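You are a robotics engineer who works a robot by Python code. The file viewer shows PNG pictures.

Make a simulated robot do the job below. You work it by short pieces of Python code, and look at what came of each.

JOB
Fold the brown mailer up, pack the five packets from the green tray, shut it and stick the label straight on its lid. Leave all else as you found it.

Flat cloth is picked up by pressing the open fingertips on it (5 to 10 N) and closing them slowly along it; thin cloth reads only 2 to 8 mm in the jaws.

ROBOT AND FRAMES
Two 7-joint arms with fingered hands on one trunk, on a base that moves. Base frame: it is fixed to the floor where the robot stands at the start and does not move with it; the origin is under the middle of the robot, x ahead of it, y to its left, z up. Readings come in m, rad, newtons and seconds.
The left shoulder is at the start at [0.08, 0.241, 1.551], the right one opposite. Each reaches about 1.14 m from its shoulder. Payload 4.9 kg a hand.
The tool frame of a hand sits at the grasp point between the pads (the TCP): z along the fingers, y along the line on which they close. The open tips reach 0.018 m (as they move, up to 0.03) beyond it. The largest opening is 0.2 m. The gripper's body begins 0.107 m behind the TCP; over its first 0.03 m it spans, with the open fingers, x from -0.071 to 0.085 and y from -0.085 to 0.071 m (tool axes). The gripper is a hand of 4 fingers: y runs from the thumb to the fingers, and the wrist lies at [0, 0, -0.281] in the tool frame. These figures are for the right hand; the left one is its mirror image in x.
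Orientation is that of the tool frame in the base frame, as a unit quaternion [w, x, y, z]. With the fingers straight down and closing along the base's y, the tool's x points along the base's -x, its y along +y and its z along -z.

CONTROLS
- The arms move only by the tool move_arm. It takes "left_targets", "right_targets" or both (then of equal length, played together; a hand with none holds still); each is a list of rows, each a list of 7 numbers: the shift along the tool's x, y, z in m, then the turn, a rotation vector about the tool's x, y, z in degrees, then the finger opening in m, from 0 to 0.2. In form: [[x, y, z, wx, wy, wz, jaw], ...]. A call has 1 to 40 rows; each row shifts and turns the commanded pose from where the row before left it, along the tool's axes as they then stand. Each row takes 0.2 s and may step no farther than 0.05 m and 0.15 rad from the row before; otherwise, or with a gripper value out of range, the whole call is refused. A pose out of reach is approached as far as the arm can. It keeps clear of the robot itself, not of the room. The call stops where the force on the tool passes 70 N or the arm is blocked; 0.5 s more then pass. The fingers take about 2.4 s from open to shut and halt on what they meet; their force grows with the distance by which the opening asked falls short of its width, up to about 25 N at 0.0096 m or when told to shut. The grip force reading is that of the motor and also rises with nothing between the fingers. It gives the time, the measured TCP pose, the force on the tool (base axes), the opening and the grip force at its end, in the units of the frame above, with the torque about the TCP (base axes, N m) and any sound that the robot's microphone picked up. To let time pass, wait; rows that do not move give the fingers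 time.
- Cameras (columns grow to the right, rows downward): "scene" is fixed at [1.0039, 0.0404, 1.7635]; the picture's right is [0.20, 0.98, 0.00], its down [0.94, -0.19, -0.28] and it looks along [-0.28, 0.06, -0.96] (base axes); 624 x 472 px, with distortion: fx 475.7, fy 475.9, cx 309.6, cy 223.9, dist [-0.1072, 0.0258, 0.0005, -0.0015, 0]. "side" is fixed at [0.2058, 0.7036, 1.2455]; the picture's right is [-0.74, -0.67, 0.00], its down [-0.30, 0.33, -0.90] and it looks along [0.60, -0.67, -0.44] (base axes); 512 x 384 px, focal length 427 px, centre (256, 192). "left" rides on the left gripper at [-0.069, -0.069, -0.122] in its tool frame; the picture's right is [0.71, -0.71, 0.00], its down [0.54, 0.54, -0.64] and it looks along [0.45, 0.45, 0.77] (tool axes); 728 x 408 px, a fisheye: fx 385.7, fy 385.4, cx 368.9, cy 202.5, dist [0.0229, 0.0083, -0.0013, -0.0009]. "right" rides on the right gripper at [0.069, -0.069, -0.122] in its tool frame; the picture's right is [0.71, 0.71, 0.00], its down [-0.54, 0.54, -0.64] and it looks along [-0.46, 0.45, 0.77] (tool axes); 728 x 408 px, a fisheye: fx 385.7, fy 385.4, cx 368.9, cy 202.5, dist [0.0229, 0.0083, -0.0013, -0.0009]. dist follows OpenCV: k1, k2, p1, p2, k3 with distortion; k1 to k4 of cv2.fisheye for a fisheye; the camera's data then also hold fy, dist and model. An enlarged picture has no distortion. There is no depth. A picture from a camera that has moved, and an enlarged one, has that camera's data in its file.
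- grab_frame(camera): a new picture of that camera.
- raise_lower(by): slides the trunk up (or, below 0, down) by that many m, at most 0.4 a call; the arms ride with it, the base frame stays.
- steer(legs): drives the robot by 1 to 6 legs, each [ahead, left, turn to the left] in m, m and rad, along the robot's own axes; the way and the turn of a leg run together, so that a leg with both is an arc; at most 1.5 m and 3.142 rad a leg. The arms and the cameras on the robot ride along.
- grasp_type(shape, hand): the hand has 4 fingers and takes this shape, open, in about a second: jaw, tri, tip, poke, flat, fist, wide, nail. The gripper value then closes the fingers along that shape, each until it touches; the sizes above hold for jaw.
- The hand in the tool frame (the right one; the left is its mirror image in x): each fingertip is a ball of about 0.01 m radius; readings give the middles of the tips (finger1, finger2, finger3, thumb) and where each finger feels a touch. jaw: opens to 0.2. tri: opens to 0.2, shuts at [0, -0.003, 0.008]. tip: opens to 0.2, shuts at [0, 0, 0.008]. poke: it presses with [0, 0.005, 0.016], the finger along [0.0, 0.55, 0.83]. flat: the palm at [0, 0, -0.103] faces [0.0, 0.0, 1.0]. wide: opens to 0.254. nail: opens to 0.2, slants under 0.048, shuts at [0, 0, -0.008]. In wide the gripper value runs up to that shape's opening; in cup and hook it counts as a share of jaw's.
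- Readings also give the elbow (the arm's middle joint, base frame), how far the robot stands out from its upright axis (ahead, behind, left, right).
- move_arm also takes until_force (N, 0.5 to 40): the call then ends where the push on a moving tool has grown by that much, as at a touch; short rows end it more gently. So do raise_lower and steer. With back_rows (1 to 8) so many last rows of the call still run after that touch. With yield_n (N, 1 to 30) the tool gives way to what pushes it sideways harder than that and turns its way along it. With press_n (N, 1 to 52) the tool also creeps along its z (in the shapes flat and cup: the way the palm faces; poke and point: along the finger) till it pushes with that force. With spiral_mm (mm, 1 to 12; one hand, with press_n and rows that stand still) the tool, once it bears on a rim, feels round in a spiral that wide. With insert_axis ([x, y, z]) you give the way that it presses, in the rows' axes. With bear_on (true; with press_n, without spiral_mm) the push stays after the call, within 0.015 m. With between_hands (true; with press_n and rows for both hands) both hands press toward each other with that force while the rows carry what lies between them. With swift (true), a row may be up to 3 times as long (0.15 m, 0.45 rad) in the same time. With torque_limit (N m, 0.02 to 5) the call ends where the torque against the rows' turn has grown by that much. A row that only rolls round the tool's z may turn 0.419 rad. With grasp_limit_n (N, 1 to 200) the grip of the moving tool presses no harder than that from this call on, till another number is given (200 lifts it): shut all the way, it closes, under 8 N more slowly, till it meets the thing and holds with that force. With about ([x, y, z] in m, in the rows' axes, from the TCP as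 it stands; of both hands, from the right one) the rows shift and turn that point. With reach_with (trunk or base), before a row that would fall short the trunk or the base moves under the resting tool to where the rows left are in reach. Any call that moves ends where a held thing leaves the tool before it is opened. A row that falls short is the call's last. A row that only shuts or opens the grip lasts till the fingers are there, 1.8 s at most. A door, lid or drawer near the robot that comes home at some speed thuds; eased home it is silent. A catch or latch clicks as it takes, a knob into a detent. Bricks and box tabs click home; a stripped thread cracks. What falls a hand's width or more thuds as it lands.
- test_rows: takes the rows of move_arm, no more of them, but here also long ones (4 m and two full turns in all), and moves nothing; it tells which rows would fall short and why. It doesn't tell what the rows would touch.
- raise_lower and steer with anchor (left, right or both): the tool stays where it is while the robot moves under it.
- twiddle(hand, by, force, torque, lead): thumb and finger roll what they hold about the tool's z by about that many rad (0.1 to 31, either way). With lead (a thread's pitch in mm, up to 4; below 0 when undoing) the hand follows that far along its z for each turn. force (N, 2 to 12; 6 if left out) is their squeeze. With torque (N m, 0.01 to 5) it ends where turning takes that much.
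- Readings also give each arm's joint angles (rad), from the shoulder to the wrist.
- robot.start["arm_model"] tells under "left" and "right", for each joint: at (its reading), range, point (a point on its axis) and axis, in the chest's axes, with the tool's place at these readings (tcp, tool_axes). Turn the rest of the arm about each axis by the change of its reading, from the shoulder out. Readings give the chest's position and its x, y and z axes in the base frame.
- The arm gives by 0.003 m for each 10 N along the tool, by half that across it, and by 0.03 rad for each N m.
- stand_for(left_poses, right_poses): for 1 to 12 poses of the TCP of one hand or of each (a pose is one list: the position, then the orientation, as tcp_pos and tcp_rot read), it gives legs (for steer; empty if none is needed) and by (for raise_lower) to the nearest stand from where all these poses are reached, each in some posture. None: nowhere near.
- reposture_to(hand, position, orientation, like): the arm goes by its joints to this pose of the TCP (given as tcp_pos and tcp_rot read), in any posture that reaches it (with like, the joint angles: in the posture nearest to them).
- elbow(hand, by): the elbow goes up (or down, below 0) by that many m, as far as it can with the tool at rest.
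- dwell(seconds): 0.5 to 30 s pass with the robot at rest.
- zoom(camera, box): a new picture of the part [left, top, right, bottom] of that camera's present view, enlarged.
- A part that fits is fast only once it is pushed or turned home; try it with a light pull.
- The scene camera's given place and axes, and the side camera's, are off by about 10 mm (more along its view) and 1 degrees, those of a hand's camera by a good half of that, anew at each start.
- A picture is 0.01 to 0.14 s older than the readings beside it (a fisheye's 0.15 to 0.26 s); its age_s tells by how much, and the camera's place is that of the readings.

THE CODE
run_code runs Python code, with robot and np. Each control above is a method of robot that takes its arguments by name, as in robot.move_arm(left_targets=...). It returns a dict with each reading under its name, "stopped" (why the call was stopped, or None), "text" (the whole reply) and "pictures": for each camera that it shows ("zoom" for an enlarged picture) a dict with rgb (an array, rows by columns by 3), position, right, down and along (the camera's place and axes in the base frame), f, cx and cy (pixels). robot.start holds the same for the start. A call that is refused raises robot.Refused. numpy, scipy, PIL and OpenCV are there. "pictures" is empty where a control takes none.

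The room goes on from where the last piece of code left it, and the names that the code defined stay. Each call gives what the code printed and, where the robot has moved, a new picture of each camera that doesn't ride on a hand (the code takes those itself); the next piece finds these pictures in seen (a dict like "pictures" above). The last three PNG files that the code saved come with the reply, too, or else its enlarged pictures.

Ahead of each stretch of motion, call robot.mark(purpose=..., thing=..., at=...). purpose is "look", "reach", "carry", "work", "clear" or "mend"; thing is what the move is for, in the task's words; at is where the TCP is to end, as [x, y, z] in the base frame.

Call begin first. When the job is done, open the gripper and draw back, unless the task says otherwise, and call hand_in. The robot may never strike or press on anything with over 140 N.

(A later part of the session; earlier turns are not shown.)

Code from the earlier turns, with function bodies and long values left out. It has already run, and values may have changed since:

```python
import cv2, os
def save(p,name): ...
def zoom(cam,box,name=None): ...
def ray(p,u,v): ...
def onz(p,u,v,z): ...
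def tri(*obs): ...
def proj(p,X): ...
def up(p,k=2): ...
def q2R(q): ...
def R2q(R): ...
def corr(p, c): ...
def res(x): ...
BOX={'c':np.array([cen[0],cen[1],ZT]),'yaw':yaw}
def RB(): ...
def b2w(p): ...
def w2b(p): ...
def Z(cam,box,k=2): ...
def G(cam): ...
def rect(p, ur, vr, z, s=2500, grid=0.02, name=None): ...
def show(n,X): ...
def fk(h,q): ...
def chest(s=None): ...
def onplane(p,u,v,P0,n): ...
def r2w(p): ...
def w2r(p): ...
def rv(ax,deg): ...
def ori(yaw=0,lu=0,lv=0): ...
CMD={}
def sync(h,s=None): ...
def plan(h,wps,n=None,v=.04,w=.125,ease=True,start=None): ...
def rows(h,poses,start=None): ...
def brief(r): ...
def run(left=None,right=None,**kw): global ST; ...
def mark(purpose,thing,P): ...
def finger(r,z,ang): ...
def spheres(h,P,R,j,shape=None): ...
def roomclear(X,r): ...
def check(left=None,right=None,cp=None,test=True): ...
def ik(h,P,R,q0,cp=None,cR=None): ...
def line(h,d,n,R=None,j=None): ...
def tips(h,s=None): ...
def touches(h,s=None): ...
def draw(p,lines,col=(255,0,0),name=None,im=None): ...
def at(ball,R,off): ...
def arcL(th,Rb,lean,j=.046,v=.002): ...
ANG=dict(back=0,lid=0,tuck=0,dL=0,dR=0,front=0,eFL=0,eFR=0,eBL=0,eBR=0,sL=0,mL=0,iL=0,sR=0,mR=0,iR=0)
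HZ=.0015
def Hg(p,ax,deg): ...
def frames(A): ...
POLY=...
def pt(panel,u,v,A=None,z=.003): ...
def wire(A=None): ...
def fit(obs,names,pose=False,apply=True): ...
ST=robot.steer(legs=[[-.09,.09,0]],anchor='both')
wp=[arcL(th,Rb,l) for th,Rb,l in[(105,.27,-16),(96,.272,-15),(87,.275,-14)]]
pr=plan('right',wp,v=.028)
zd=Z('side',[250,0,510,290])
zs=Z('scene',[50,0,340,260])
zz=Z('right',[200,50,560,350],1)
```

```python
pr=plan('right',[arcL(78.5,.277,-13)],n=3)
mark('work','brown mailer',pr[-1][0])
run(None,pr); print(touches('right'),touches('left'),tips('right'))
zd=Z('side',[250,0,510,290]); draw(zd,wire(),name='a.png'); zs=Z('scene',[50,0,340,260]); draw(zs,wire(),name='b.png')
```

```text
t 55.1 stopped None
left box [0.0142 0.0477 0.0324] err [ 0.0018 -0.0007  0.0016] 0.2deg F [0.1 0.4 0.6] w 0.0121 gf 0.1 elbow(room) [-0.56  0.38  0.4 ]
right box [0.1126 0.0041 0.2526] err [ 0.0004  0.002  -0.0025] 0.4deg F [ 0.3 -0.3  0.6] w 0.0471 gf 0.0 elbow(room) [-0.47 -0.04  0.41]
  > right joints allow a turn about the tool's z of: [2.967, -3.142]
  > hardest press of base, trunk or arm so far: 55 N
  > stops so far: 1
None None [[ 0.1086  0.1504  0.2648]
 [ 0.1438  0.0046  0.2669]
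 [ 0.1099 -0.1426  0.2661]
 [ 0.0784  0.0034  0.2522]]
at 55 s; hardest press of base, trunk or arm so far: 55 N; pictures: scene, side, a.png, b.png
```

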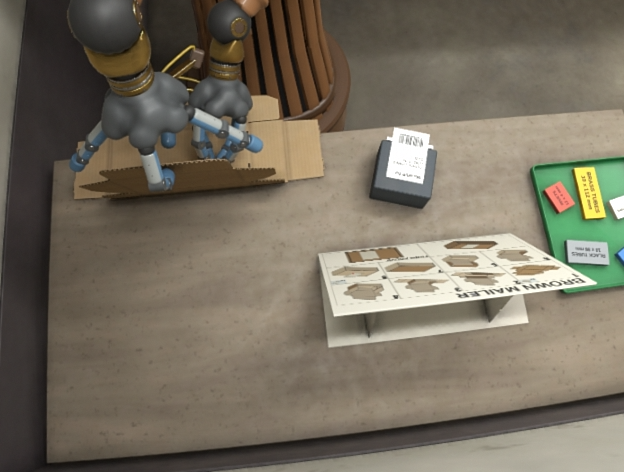

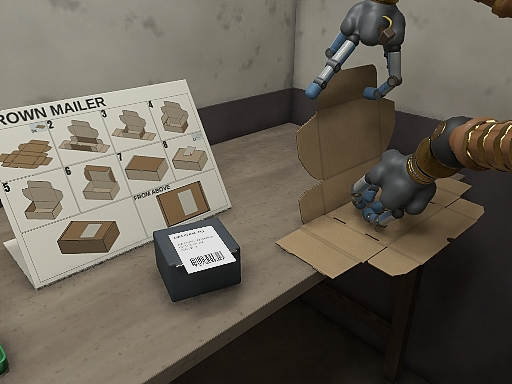

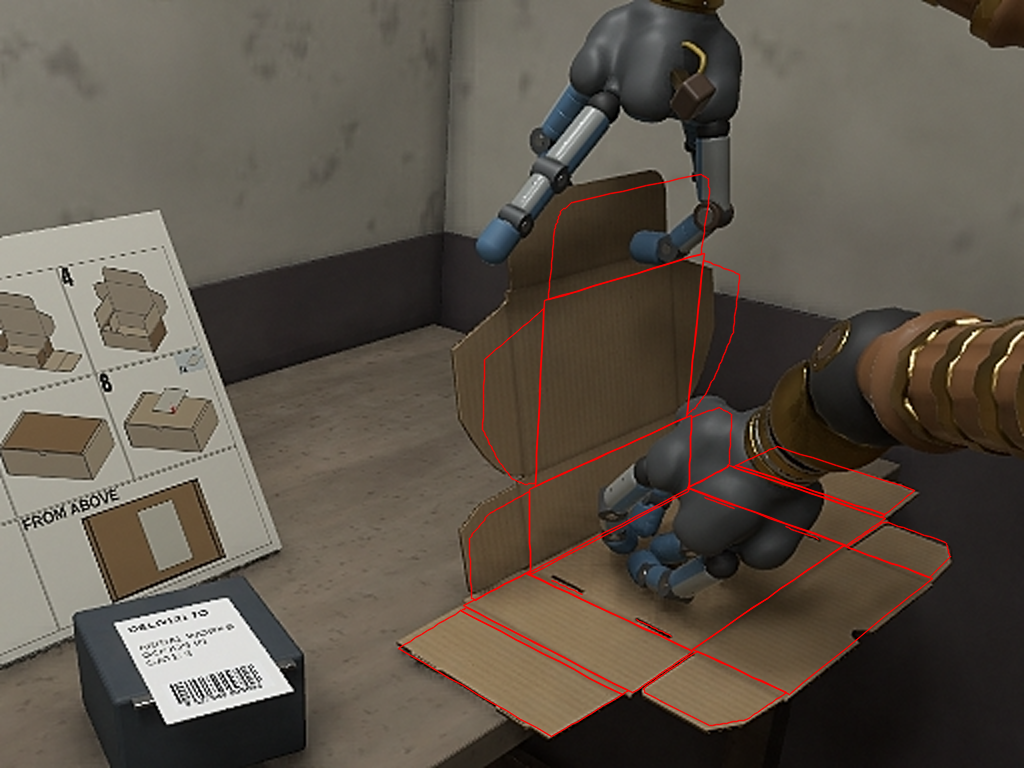

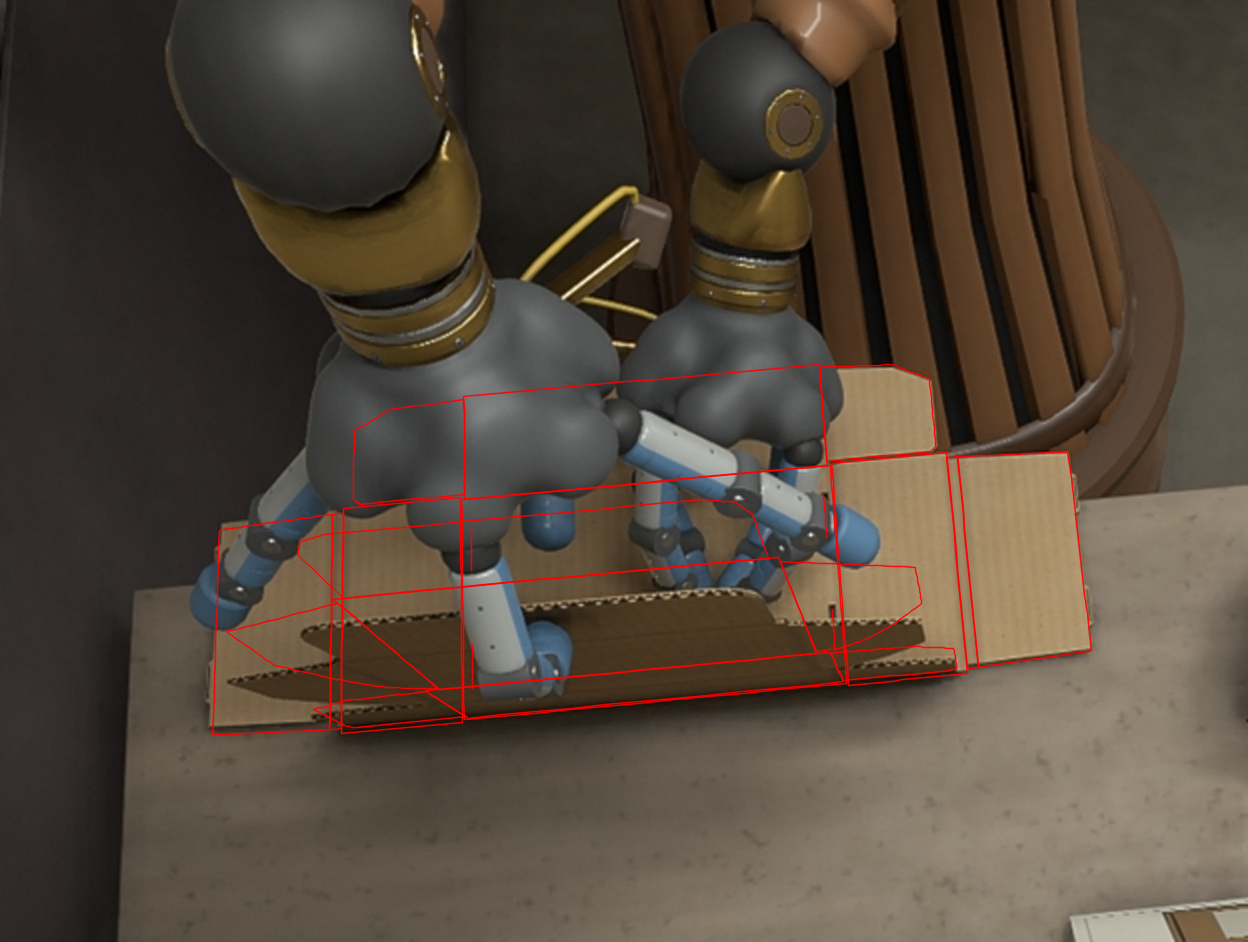

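```python
fit([(zd,'eBL',.133,.19,459,529),(zd,'dL',.271,.176,452,351),(zd,'dR',.271,-.176,712,268),(zd,'tuck',.365,-.099,659,171),
(zs,'eBL',.133,.19,954,659),(zs,'dL',.271,.176,921,620),(zs,'dR',.271,-.176,228,680),(zs,'eBR',.133,-.19,313,716),(zs,'tuck',.37,-.086,325,625),(zs,'tuck',.37,.086,722,589)],['back','lid','tuck'])
from matplotlib.path import Path as MPath
def paneldist(X,r,A=None,skip=()):
    F=frames(A or ANG); Y=w2b(X); out={}
    for k,P_ in POLY.items():
        if k in skip: continue
        Mi=np.linalg.inv(F[k]); Q=Y@Mi[:3,:3].T+Mi[:3,3]; P_=np.array(P_); ins=MPath(P_).contains_points(Q[:,:2])
        a=P_; b=np.roll(P_,-1,0); t=np.clip(((Q[:,None,:2]-a)*(b-a)).sum(2)/((b-a)**2).sum(1),0,1)
        d2=np.linalg.norm(Q[:,None,:2]-(a+t[...,None]*(b-a)),axis=2).min(1); d2[ins]=0
        d=np.hypot(d2,Q[:,2]-HZ)-HZ-r; out[k]=(round(float(d.min()),3),int(d.argmin()))
    return out
def near(h,pose,A=None,lim=.02,skip=(),shape=None):
    X,r=spheres(h,*pose,shape=shape); return {k:v for k,v in paneldist(X,r,A,skip).items() if v[0]<lim}
A=dict(ANG,back=130,lid=12,tuck=4)
for P_,R_ in[([-.011,.06,.026],ori(-45,-58,10)),([-.011,.09,.026],ori(-45,-50,30)),([0.01,.2,.026],ori(-45,-10,35)),([0.02,.23,.022],ori(-45,0,22))]:
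    print(P_,near('left',(b2w(P_),R_,.012),A,.03),roomclear(*spheres('left',b2w(P_),R_,.012)))
    print('   right',near('right',arcL(139,.268,-35),A,.03))
    XL,rl=spheres('left',b2w(P_),R_,.012); XR,rr=spheres('right',*arcL(139,.268,-25)); print('   hands',(np.linalg.norm(XL[:,None]-XR[None],axis=2)-rl[:,None]-rr[None]).min())
```

```text
{'back': np.float64(76.9), 'lid': np.float64(1.3), 'tuck': np.float64(2.4)} pose  res [  4.   7.   4.   3.   0.   4.   4.   6.   0.  -1.  -1.  -2.   0.   4.   1.   3.   1.   1. -12.   1.]
Traceback (most recent call last):
  File "code38", line 4, in <module>
    from matplotlib.path import Path as MPath
ModuleNotFoundError: No module named 'matplotlib'
at 55 s; hardest press of base, trunk or arm so far: 55 N; pictures: none, as the robot has not moved
```

```python
def paneldist(X,r,A=None,skip=()):
    F=frames(A or ANG); Y=w2b(X); out={}
    for k,P_ in POLY.items():
        if k in skip: continue
        Mi=np.linalg.inv(F[k]); Q=Y@Mi[:3,:3].T+Mi[:3,3]; P_=np.array(P_)
        cont=(P_*1000).astype(np.float32)
        d2=np.array([max(0,-cv2.pointPolygonTest(cont,(float(q[0]*1000),float(q[1]*1000)),True))/1000 for q in Q])
        d=np.hypot(d2,Q[:,2]-HZ)-HZ-r; out[k]=(round(float(d.min()),3),int(d.argmin()))
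    return out
def near(h,pose,A=None,lim=.02,skip=(),shape=None):
    X,r=spheres(h,*pose,shape=shape); return {k:v for k,v in paneldist(X,r,A,skip).items() if v[0]<lim}
def hh(a,b):
    XL,rl=spheres('left',*a); XR,rr=spheres('right',*b); return round(float((np.linalg.norm(XL[:,None]-XR[None],axis=2)-rl[:,None]-rr[None]).min()),3)
A=dict(ANG,back=130,lid=12,tuck=4)
print('   right',near('right',arcL(139,.268,-25),A,.03))
for P_,R_ in[([-.011,.06,.026],ori(-45,-58,10)),([-.011,.09,.026],ori(-45,-50,30)),([0.01,.2,.026],ori(-45,-10,35)),([0.02,.23,.022],ori(-45,0,22)),([0.01,.24,.022],ori(-90,0,15))]:
    a=(b2w(P_),R_,.012); print(P_,near('left',a,A,.03),{k:round(v,3) for k,v in roomclear(*spheres('left',*a)).items()},hh(a,arcL(139,.268,-25)))
```

```text
right {'tuck': (0.0, 12)}
[-0.011, 0.06, 0.026] {'base': (-0.003, 19), 'back': (0.025, 5), 'front': (0.001, 16), 'lid': (0.002, 2), 'tuck': (0.005, 6), 'dL': (0.008, 9), 'eFL': (0.012, 16), 'sL': (0.011, 16)} {'wall': np.float64(0.315), 'rear': np.float64(0.586), 'table': np.float64(-0.0), 'card': np.float64(0.286), 'printer': np.float64(0.254)} 0.008
[-0.011, 0.09, 0.026] {'base': (-0.005, 19), 'back': (0.024, 5), 'front': (0.007, 16), 'lid': (-0.009, 0), 'tuck': (0.002, 6), 'dL': (-0.01, 6), 'eFL': (0.004, 16), 'sL': (-0.007, 16)} {'wall': np.float64(0.392), 'rear': np.float64(0.584), 'table': np.float64(-0.002), 'card': np.float64(0.266), 'printer': np.float64(0.182)} 0.011
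[0.01, 0.2, 0.026] {'dL': (0.015, 23), 'eBL': (0.007, 4), 'sL': (-0.0, 19), 'mL': (-0.003, 19), 'iL': (-0.003, 19)} {'wall': np.float64(0.523), 'rear': np.float64(0.546), 'table': np.float64(0.0), 'card': np.float64(0.194), 'printer': np.float64(0.054)} 0.112
[0.02, 0.23, 0.022] {'dL': (0.029, 23), 'eBL': (0.02, 4), 'sL': (0.014, 5), 'mL': (0.009, 5), 'iL': (-0.004, 12)} {'wall': np.float64(0.518), 'rear': np.float64(0.523), 'table': np.float64(-0.001), 'card': np.float64(0.179), 'printer': np.float64(0.056)} 0.136
[0.01, 0.24, 0.022] {'dL': (0.019, 32), 'eBL': (0.029, 3), 'sL': (0.018, 5), 'mL': (0.013, 5), 'iL': (-0.004, 19)} {'wall': np.float64(0.538), 'rear': np.float64(0.518), 'table': np.float64(-0.001), 'card': np.float64(0.18), 'printer': np.float64(0.045)} 0.081
at 55 s; hardest press of base, trunk or arm so far: 55 N; pictures: none, as the robot has not moved
```

```python
RS=ori(-45,0,22)
pl=plan('left',[(b2w([.008,.075,.055]),ori(-45,-36,16),.012),(b2w([.012,.17,.06]),ori(-45,-14,21),.012),(b2w([.018,.225,.042]),RS,.012),(b2w([.02,.23,.0155]),RS,.012)],v=.035)
print([near('left',a,lim=.004) for a in pl]); check(pl,None)
mark('reach','brown mailer',pl[-1][0])
run(pl); print(touches('left'),tips('left'))
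```

```text
[{}, {}, {}, {}, {}, {}, {}, {'iL': (-0.01, 12)}]
rows 8 {('left', 'table'): (-0.007, 7), 'hands': (0.091, 4)}
  q end {'left': array([-0.28,  0.15,  0.03,  1.19,  0.39, -1.29,  0.83]), 'right': array([-0.06,  0.08,  0.02,  1.88, -0.04, -1.74,  0.14])}
  test: every row is in reach
left fingertips at the last pose, as now bent (base frame): [[0.595, 0.109, 0.792], [0.598, 0.129, 0.784], [0.575, 0.131, 0.784], [0.573, 0.11, 0.792]]
t 57.2 stopped None
left box [0.023  0.2312 0.0208] err [0.0031 0.0008 0.0053] 0.3deg F [-0.8  0.  14.7] w 0.0126 gf 0.0 elbow(room) [-0.49  0.41  0.42]
right box [0.1119 0.0038 0.2546] err [-0.0004  0.0018 -0.0005] 0.4deg F [ 0.   0.7 -0.6] w 0.0471 gf 0.2 elbow(room) [-0.47 -0.03  0.41]
  > left_touch: [-, [0.0022, 0.0076, 0.0158], [0.009, 0.0011, 0.015], -]
  > right_touch: [-, [0.0001, 0.0247, -0.0116], -, -]
  > left joints allow a turn about the tool's z of: [3.84, -2.094]
  > hardest press of base, trunk or arm so far: 55 N
  > stops so far: 1
[None, [0.0268, 0.2316, 0.0036], [0.0174, 0.2322, 0.0042], None] [[0.0337 0.2179 0.0178]
 [0.0315 0.2351 0.0134]
 [0.0122 0.2347 0.0136]
 [0.0112 0.218  0.0171]]
at 57 s; hardest press of base, trunk or arm so far: 55 N; pictures: scene, side
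```

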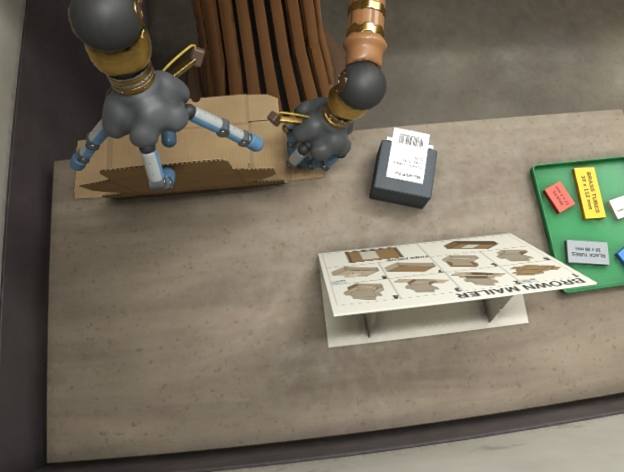

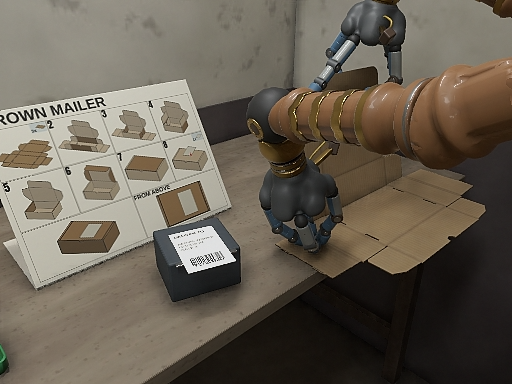

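```python
wp=[arcL(th,Rb,l,v=-.005) for th,Rb,l in[(88,.274,-12),(98,.272,-10),(110,.270,-8),(122,.269,-6)]]
pr=plan('right',wp,v=.035)
mark('work','brown mailer',arcL(139,.268,-5,v=-.005)[0])
run(None,pr)
if w2r(ST['right_elbow'])[1]>-.19 and not ST['stopped']:
    pr=plan('right',[arcL(130,.268,-5,v=-.005),arcL(139,.268,-4,v=-.005)],v=.025); run(None,pr+[pr[-1]]*2)
print(touches('right'),touches('left'),tips('right'))
ANG.update(back=130,lid=11,tuck=3)
zs=Z('scene',[50,0,340,260]); draw(zs,wire(),name='b.png'); zd=Z('side',[250,60,510,290]); draw(zd,wire(),name='a.png')
```

```text
t 59.2 stopped None
left box [0.0228 0.229  0.0239] err [ 0.0027 -0.0013  0.0084] 0.4deg F [-4.1 -4.7 25.3] w 0.0121 gf 0.0 elbow(room) [-0.48  0.4   0.41]
right box [-0.0897 -0.0034  0.2233] err [-0.001   0.0017 -0.0006] 0.3deg F [ 0.1 -0.8  0. ] w 0.0477 gf 0.1 elbow(room) [-0.61 -0.17  0.41]
  > left_touch: [-, [0.0066, 0.011, 0.0182], [0.0127, 0.0049, 0.0179], -]
  > right_touch: [-, [0.005, 0.0275, 0.0019], -, -]
  > right joints allow a turn about the tool's z of: [2.793, -4.189]
  > hardest press of base, trunk or arm so far: 55 N
  > stops so far: 1
t 61.7 stopped None
left box [0.0219 0.2267 0.0254] err [ 0.0016 -0.0035  0.0099] 0.3deg F [-4.7 -6.6 28.1] w 0.0116 gf 0.0 elbow(room) [-0.48  0.41  0.42]
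right box [-0.1507 -0.0036  0.1758] err [0.0003 0.0014 0.0005] 0.2deg F [0.  0.7 0.1] w 0.0478 gf 0.0 elbow(room) [-0.65 -0.21  0.44]
  > left_mean force: [-5.41, -6.34, 26.76]
  > left_touch: [-, [0.0068, 0.0133, 0.0188], [0.0132, 0.0072, 0.019], -]
  > right_mean force: [0.17, -0.17, 0.37]
  > right_touch: [-, [0.0046, 0.0271, 0.0017], -, -]
  > right joints allow a turn about the tool's z of: [2.793, -4.363]
  > hardest press of base, trunk or arm so far: 55 N
  > stops so far: 1
[None, [-0.1235, 0.0011, 0.1761], None, None] [None, [0.0265, 0.2328, 0.0026], [0.0176, 0.2329, 0.0024], None] [[-0.152   0.1427  0.1889]
 [-0.1185 -0.0037  0.1858]
 [-0.152  -0.1503  0.1891]
 [-0.1845 -0.0041  0.1808]]
at 62 s; hardest press of base, trunk or arm so far: 55 N; pictures: scene, side, b.png, a.png
```

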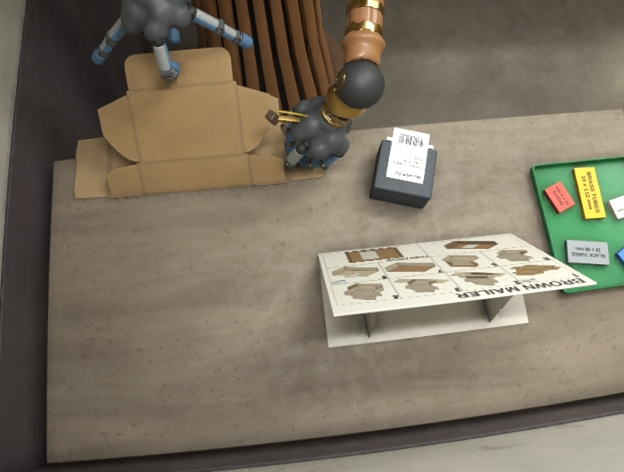

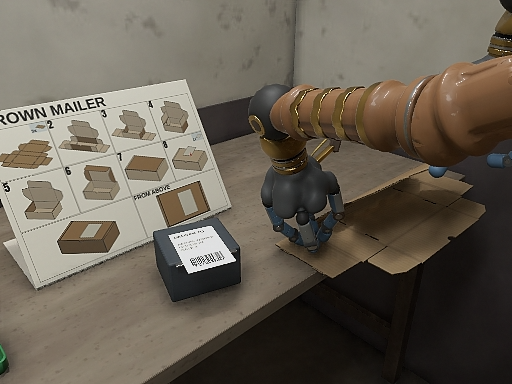

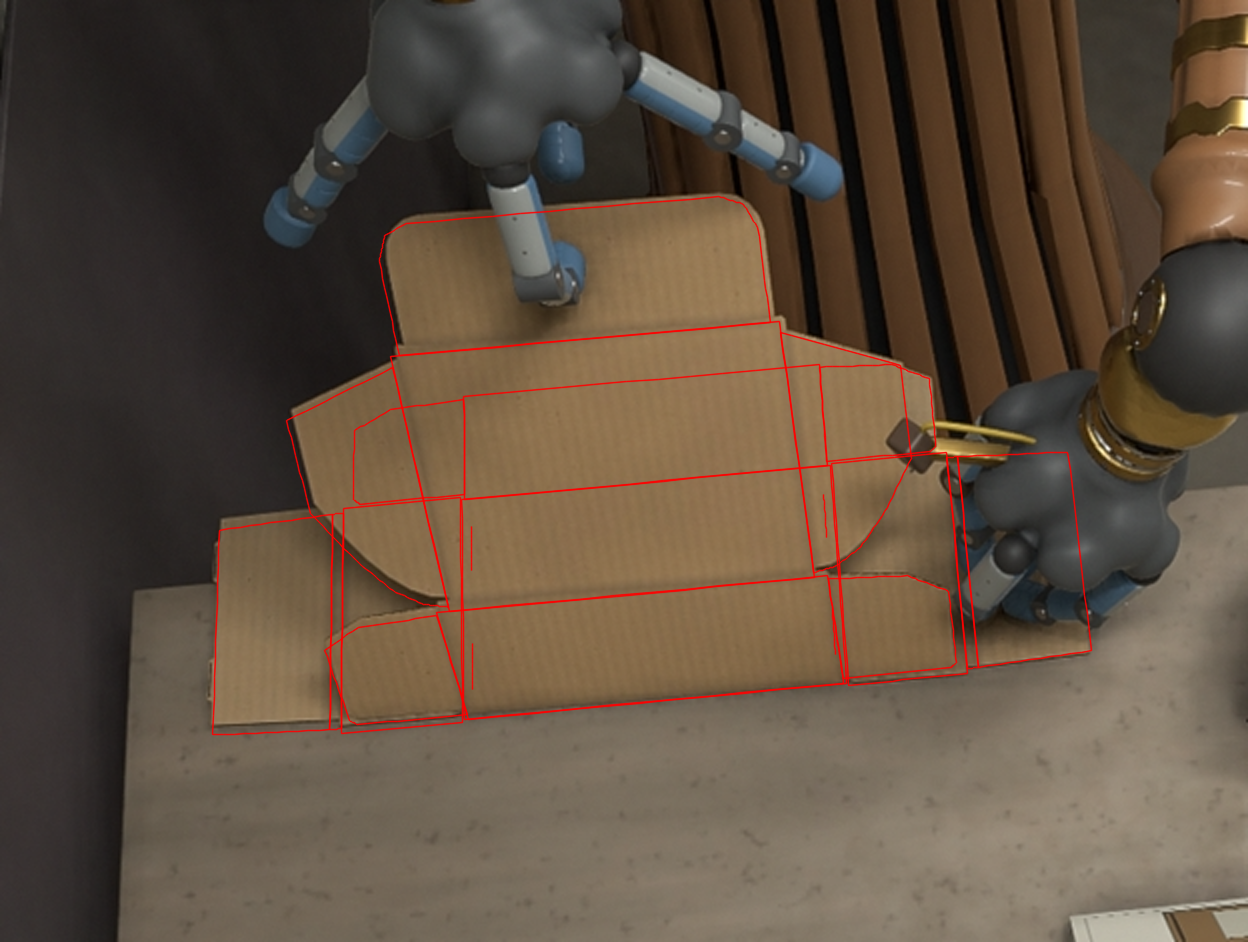

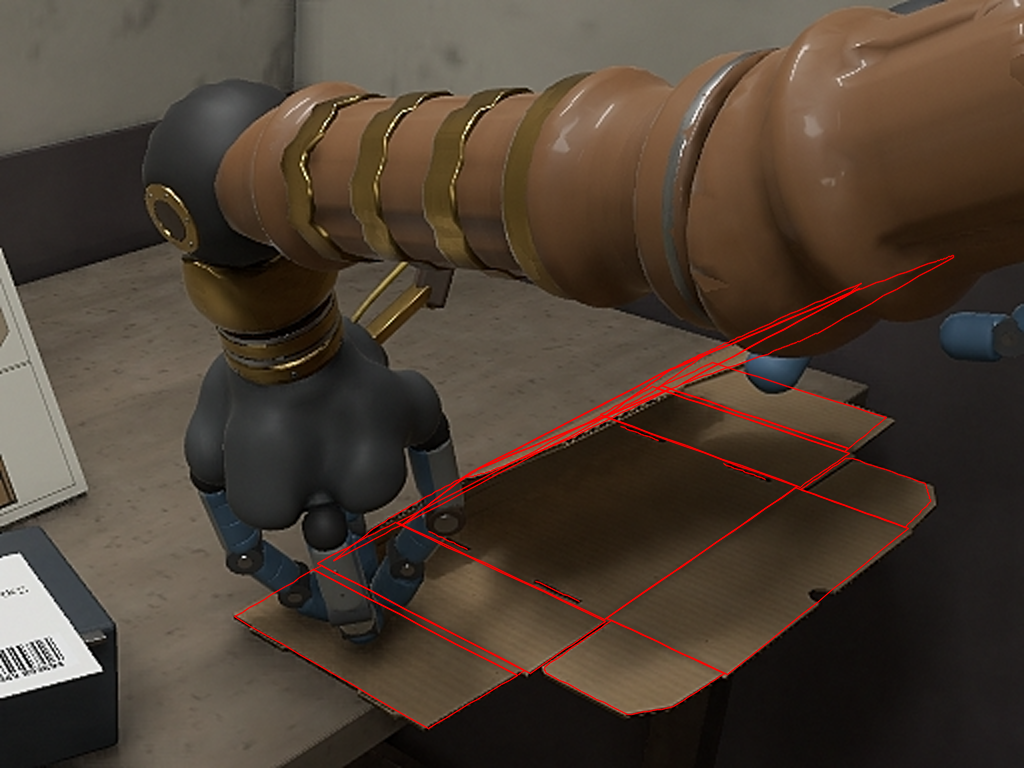

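```python
wp=[arcL(th,Rb,l,v=-.005) for th,Rb,l in[(127,.269,-6),(113,.270,-8),(99,.273,-10),(84,.278,-12)]]
pr=plan('right',wp,v=.038)
mark('work','brown mailer',pr[-1][0])
run(None,pr); print(touches('right'),touches('left'),tips('right'))
ANG.update(back=88,lid=1,tuck=1); BOX['yaw']+=np.radians(-.3); BOX['c']+=RB()@[-.0015,0,0]
zs=Z('scene',[50,0,340,260]); draw(zs,wire(),name='b.png'); zz=Z('scene',[125,115,200,195]); draw(zz,wire(),name='a.png')
```

```text
t 63.9 stopped None
left box [0.0232 0.2287 0.0262] err [ 0.0031 -0.0017  0.0107] 0.4deg F [-3.8 -4.7 28. ] w 0.0119 gf 0.1 elbow(room) [-0.49  0.4   0.41]
right box [ 0.0875 -0.0021  0.2612] err [ 0.0017  0.0027 -0.0005] 0.5deg F [ 0.3 -0.5 -0.3] w 0.0469 gf 0.1 elbow(room) [-0.48 -0.05  0.4 ]
  > left_touch: [-, [0.005, 0.0149, 0.0197], [0.0135, 0.0061, 0.0196], -]
  > right joints allow a turn about the tool's z of: [4.538, -2.967]
  > hardest press of base, trunk or arm so far: 55 N
  > stops so far: 1
None [None, [0.0303, 0.2342, 0.0027], [0.0181, 0.2341, 0.0028], None] [[ 0.0841  0.1441  0.2741]
 [ 0.1179 -0.0021  0.2756]
 [ 0.0848 -0.1489  0.2741]
 [ 0.0533 -0.0027  0.2617]]
at 64 s; hardest press of base, trunk or arm so far: 55 N; pictures: scene, side, b.png, a.png
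```

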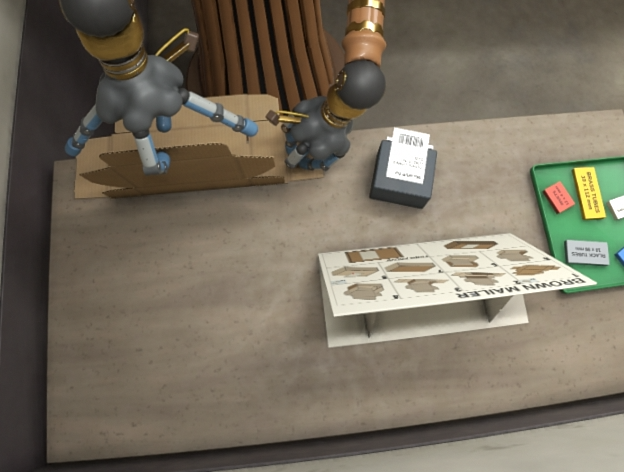

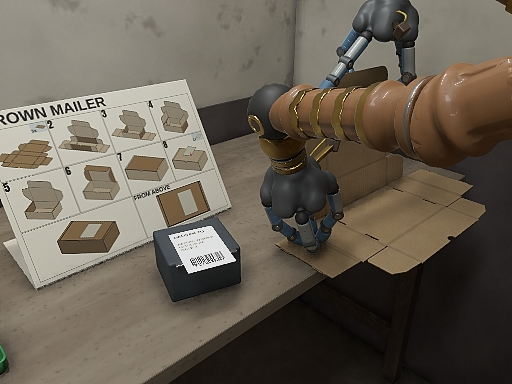

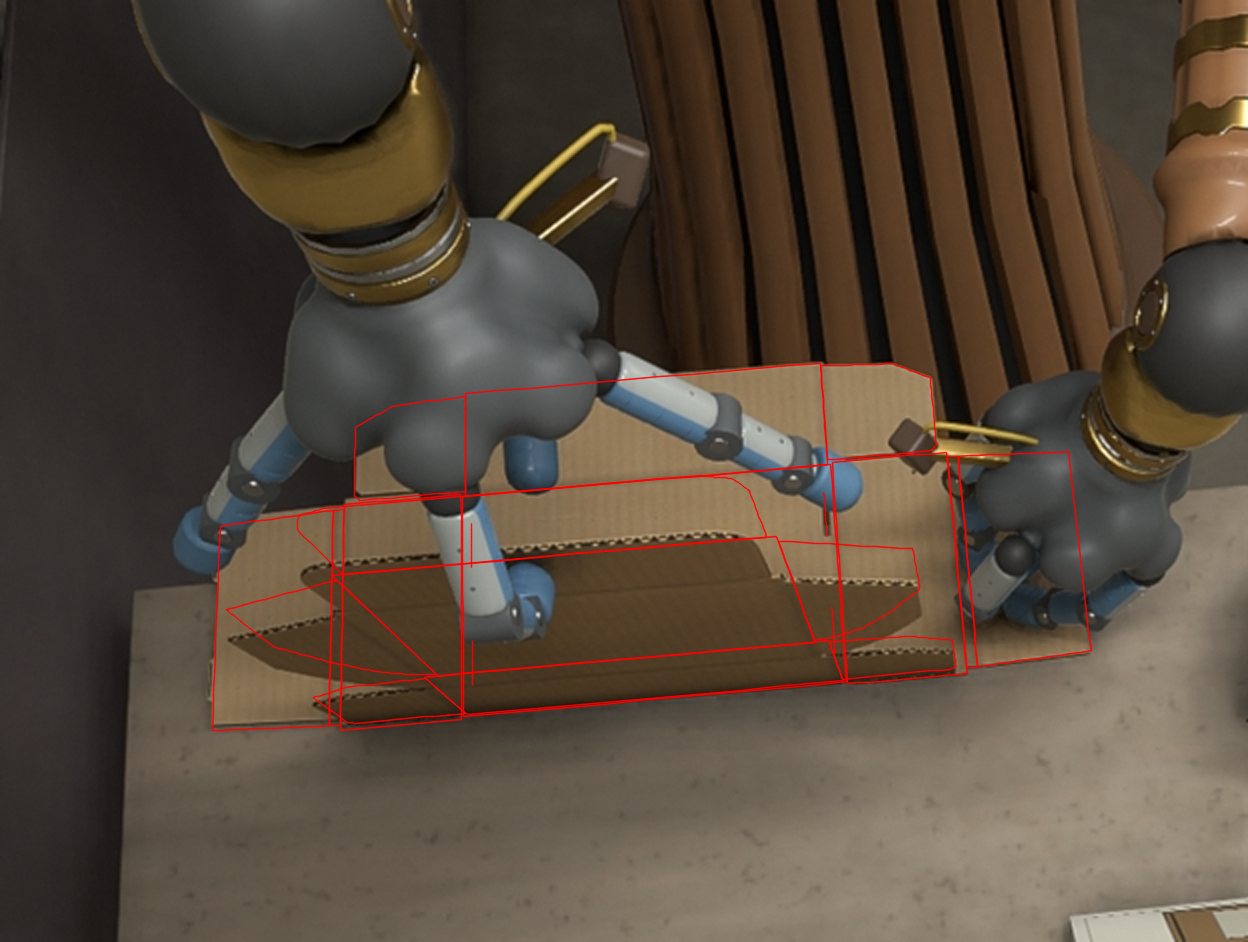

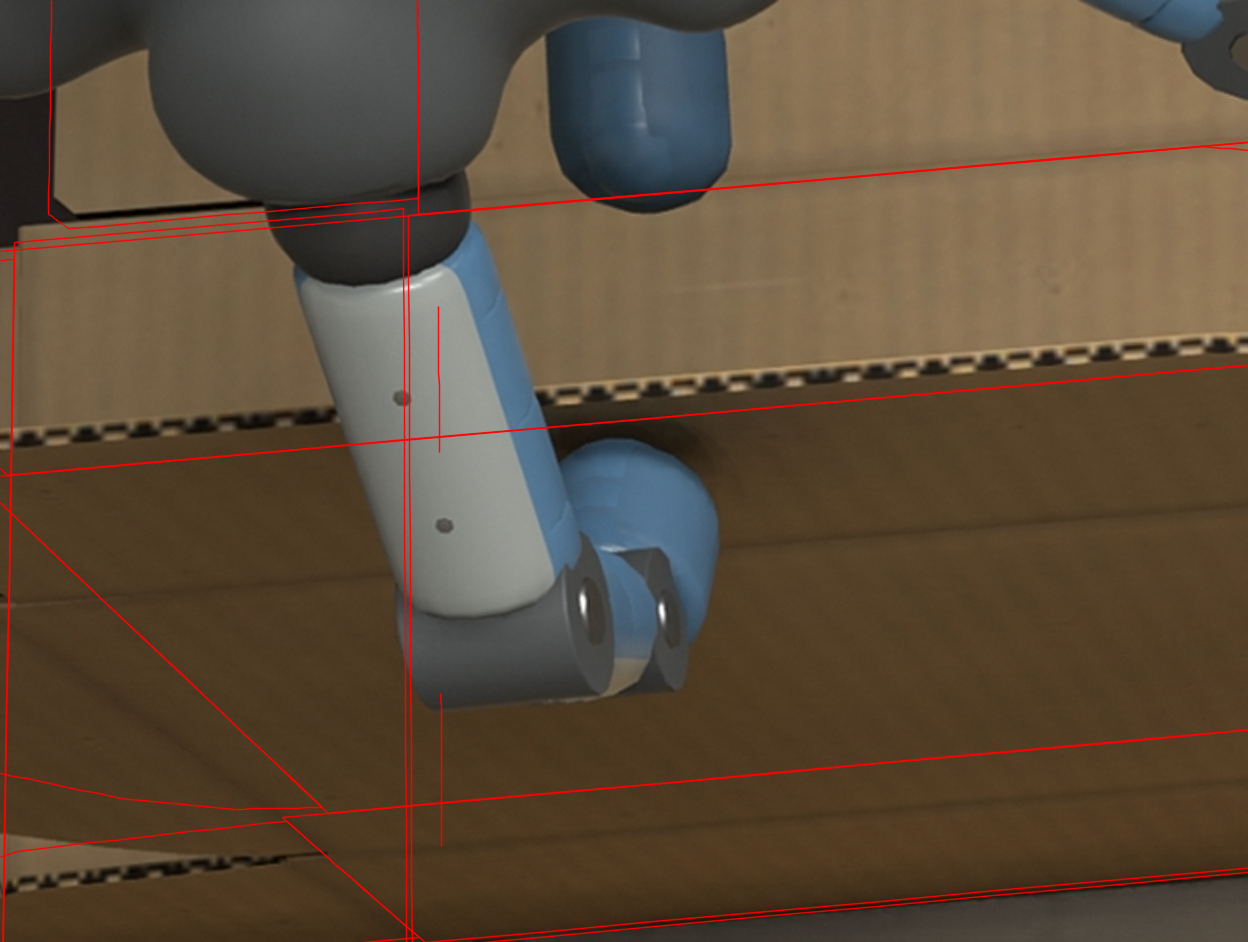

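```python
ANG.update(back=82,lid=1,tuck=1)
def TB(j): return [0,-(j/2+.01),.008]
def arcF(al,r,lean,j,v=-.095,off=.0115):
    a=np.radians(al); R=ori(-90,lean,0)
    return (at([-.076-r*np.cos(a)-off*np.sin(a),v,.0015+r*np.sin(a)-off*np.cos(a)],R,TB(j)),R,j)
RF=ori(-90,-28,0)
a=arcL(77,.29,-12,v=-.008)
pr=plan('right',[a,(b2w([.125,-.02,.325]),ori(-90,-14,0),.046),(b2w([.01,-.06,.30]),ori(-90,-20,0),.075),(b2w([-.09,-.09,.16]),ori(-90,-26,0),.1),(at([-.172,-.095,.03],RF,TB(.1)),RF,.1)],v=.042)
RH2=ori(-45,0,28)
pl=plan('left',[(b2w([.02,.225,.06]),RS,.012),(b2w([.022,.15,.07]),ori(-45,0,26),.012),(b2w([.03,.098,.045]),RH2,.012),(b2w([.031,.095,.017]),RH2,.012)],n=len(pr))
print([near('left',a,lim=.008) for a in pl]); print([near('right',a,lim=.01) for a in pr]); check(pl,pr)
for al,r,l,j in[(0,.067,-28,.1),(45,.062,-28,.1),(90,.058,-30,.09),(140,.055,-36,.08)]:
    A=dict(ANG,front=al); a=arcF(al,r,l,j); print(al,near('right',a,A,.02),near('left',pl[-1],A,.015),hh(pl[-1],a))
```

```text
[{'iL': (-0.0, 12)}, {}, {}, {}, {}, {}, {}, {}, {}, {}, {}, {}, {'eBL': (0.006, 9)}, {'eBL': (0.004, 9)}, {'lid': (0.007, 2), 'eBL': (0.002, 9)}, {'base': (-0.001, 12), 'back': (0.006, 2), 'lid': (0.005, 2), 'eBL': (0.001, 9)}, {'base': (-0.009, 12), 'back': (0.004, 2), 'lid': (0.004, 2), 'dL': (0.006, 6), 'eBL': (-0.0, 9)}]
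[{'tuck': (0.009, 4)}, {'tuck': (0.008, 4)}, {'tuck': (0.009, 26)}, {}, {}, {}, {}, {}, {}, {}, {}, {}, {}, {}, {}, {}, {}]
rows 17 {('left', 'table'): (-0.006, 16), 'hands': (0.062, 9)}
  q end {'left': array([-0.45,  0.26, -0.  ,  1.  ,  0.51, -1.14,  0.94]), 'right': array([ 0.16, -0.61,  0.04,  1.92,  0.07, -0.83, -0.11])}
  test: every row is in reach
left fingertips at the last pose, as now bent (base frame): [[0.592, -0.028, 0.795], [0.594, -0.009, 0.785], [0.571, -0.005, 0.784], [0.569, -0.025, 0.795]]
right fingertips at the last pose, as now bent (base frame): [[0.417, -0.038, 0.856], [0.432, -0.186, 0.866], [0.386, -0.328, 0.855], [0.375, -0.18, 0.836]]
0 {'front': (-0.002, 25), 'eFR': (0.012, 25)} {'base': (-0.009, 12), 'back': (0.004, 2), 'lid': (0.004, 2), 'dL': (0.006, 6), 'eBL': (-0.0, 9), 'sL': (0.008, 12)} 0.084
45 {'front': (-0.002, 25), 'eFR': (0.013, 25)} {'base': (-0.009, 12), 'back': (0.004, 2), 'lid': (0.004, 2), 'dL': (0.006, 6), 'eBL': (-0.0, 9), 'sL': (0.008, 12)} 0.063
90 {'front': (-0.001, 26), 'eFR': (0.013, 26)} {'base': (-0.009, 12), 'back': (0.004, 2), 'lid': (0.004, 2), 'dL': (0.006, 6), 'eBL': (-0.0, 9), 'sL': (0.008, 12)} 0.04
140 {'front': (-0.001, 26), 'eFR': (0.013, 26)} {'base': (-0.009, 12), 'back': (0.004, 2), 'front': (0.013, 23), 'lid': (0.004, 2), 'dL': (0.006, 6), 'eBL': (-0.0, 9), 'eFL': (0.002, 16), 'sL': (0.008, 12)} 0.016
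at 64 s; hardest press of base, trunk or arm so far: 55 N; pictures: scene, side
```

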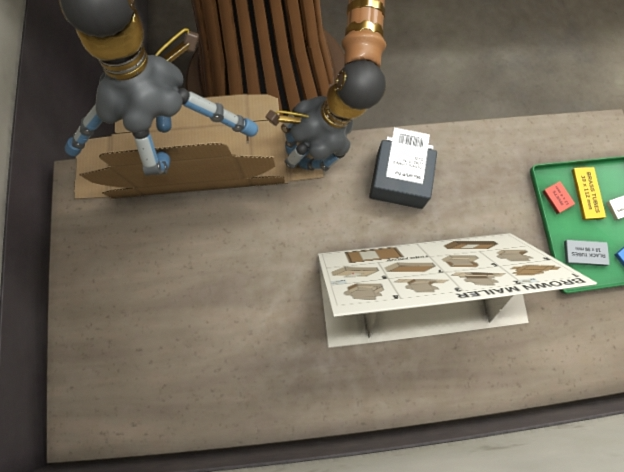

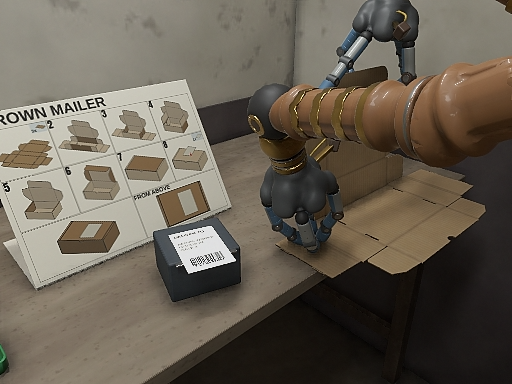

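```python
pl=plan('left',[(b2w([.02,.225,.06]),RS,.012),(b2w([.02,.15,.07]),ori(-45,0,26),.012),(b2w([.027,.098,.045]),RH2,.012),(b2w([.028,.095,.0175]),RH2,.012)],n=len(pr))
mark('reach','brown mailer',pr[-1][0])
run(pl[:11],pr[:11])
if w2r(ST['right_elbow'])[1]>-.215 and not ST['stopped']: run(pl[11:],pr[11:])
print(touches('right'),touches('left'),tips('right'))
ANG.update(back=78,lid=0,tuck=0)
zs=Z('scene',[50,0,340,260]); draw(zs,wire(),name='b.png'); zd=Z('side',[250,40,512,290]); draw(zd,wire(),name='a.png'); draw(up(G('right')),wire(),name='c.png')
```

```text
t 67.2 stopped None
left box [0.0241 0.124  0.0657] err [ 0.0009 -0.0007  0.0011] 0.5deg F [-0.4 -0.2  0.4] w 0.0113 gf 0.1 elbow(room) [-0.47  0.39  0.42]
right box [-0.0653 -0.083   0.206 ] err [0.0025 0.0015 0.0002] 0.4deg F [-1.  -0.6 -0.2] w 0.0937 gf 0.1 elbow(room) [-0.7  -0.21  0.45]
  > left joints allow a turn about the tool's z of: [4.189, -1.92]
  > right joints allow a turn about the tool's z of: [2.094, -4.538]
  > hardest press of base, trunk or arm so far: 55 N
  > stops so far: 1
t 68.9 stopped None
left box [0.0331 0.096  0.0217] err [0.0052 0.0005 0.0042] 0.3deg F [-0.4  2.5 11.9] w 0.0122 gf 0.0 elbow(room) [-0.44  0.38  0.43]
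right box [-0.1218 -0.0946  0.0639] err [ 0.0011  0.0003 -0.0013] 0.2deg F [-0.2  0.3 -0.9] w 0.0995 gf 0.0 elbow(room) [-0.74 -0.22  0.47]
  > left_touch: [-, [0.0031, 0.0094, 0.0156], [0.0091, 0.0016, 0.0164], -]
  > left joints allow a turn about the tool's z of: [4.189, -2.094]
  > right joints allow a turn about the tool's z of: [1.396, -4.887]
  > hardest press of base, trunk or arm so far: 55 N
  > stops so far: 1
None [None, [0.0376, 0.0965, 0.0038], [0.0278, 0.0951, 0.0037], None] [[-0.1282  0.0517  0.0747]
 [-0.0664 -0.0951  0.0846]
 [-0.1285 -0.2413  0.0761]
 [-0.1703 -0.0944  0.0293]]
at 69 s; hardest press of base, trunk or arm so far: 55 N; pictures: scene, side, b.png, a.png, c.png
```

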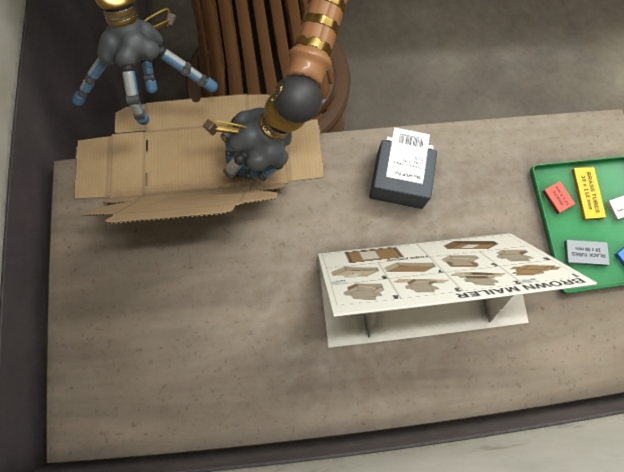

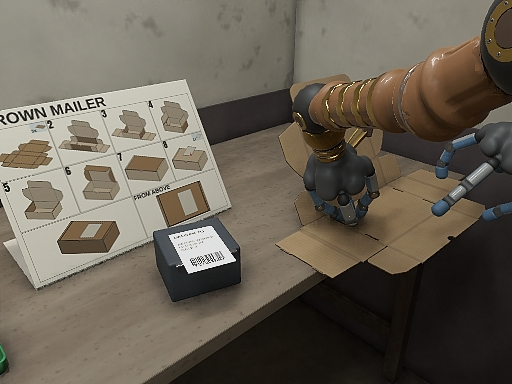

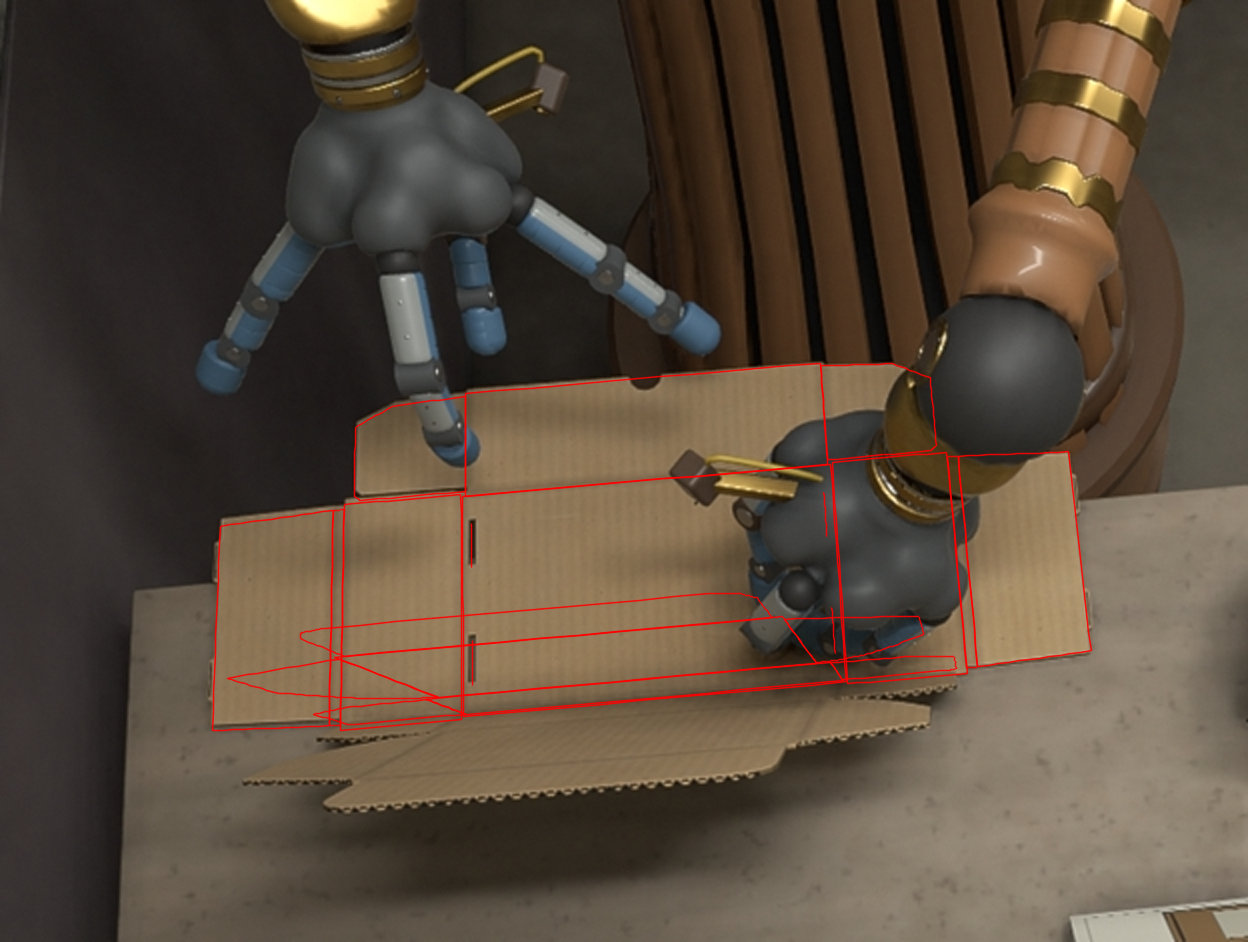

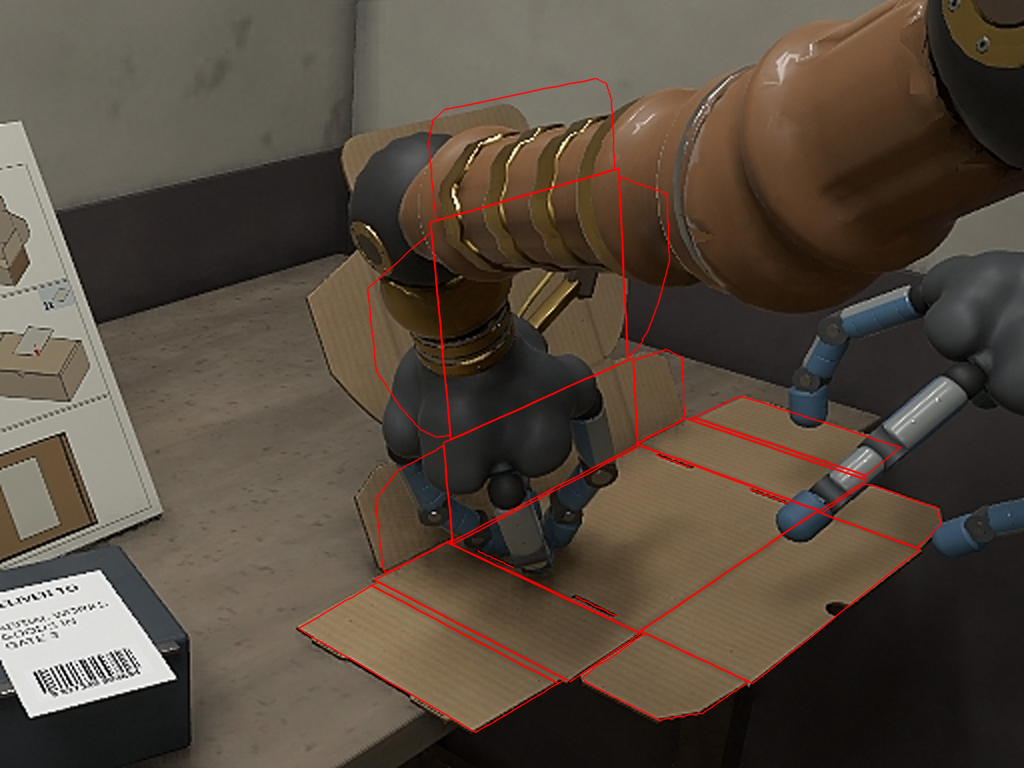

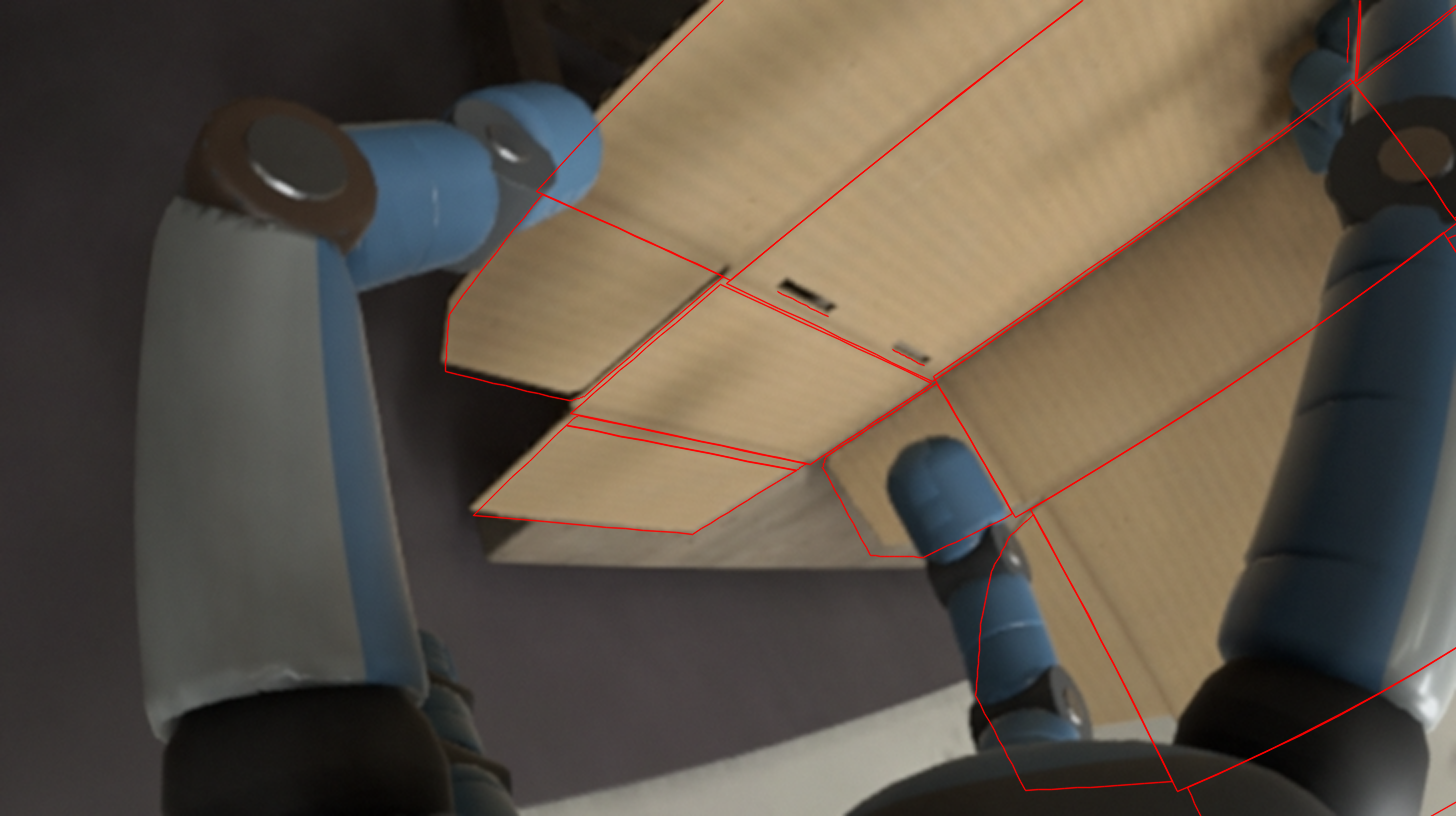

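```python
fit([(zd,'eBL',.133,.19,355,497),(zd,'dL',.271,.176,306,297),(zd,'dL',.217,.176,327,362),
(zs,'eBL',.133,.19,955,686),(zs,'dL',.271,.176,929,722),(zs,'dR',.271,-.176,244,779),(zs,'eBR',.133,-.19,318,738),(zs,'tuck',.37,-.086,345,806),(zs,'tuck',.37,.086,752,771)],['back','lid','tuck'])
```

```text
{'back': np.float64(61.0), 'lid': np.float64(1.7), 'tuck': np.float64(-0.6)} pose  res [  2.   2.   3.  -1.   6.  12.   1.  -2.  -1.  -1.  -4.   5.  -2.   4.   2.   1. -25.   1.]
at 69 s; hardest press of base, trunk or arm so far: 55 N; pictures: none, as the robot has not moved
```

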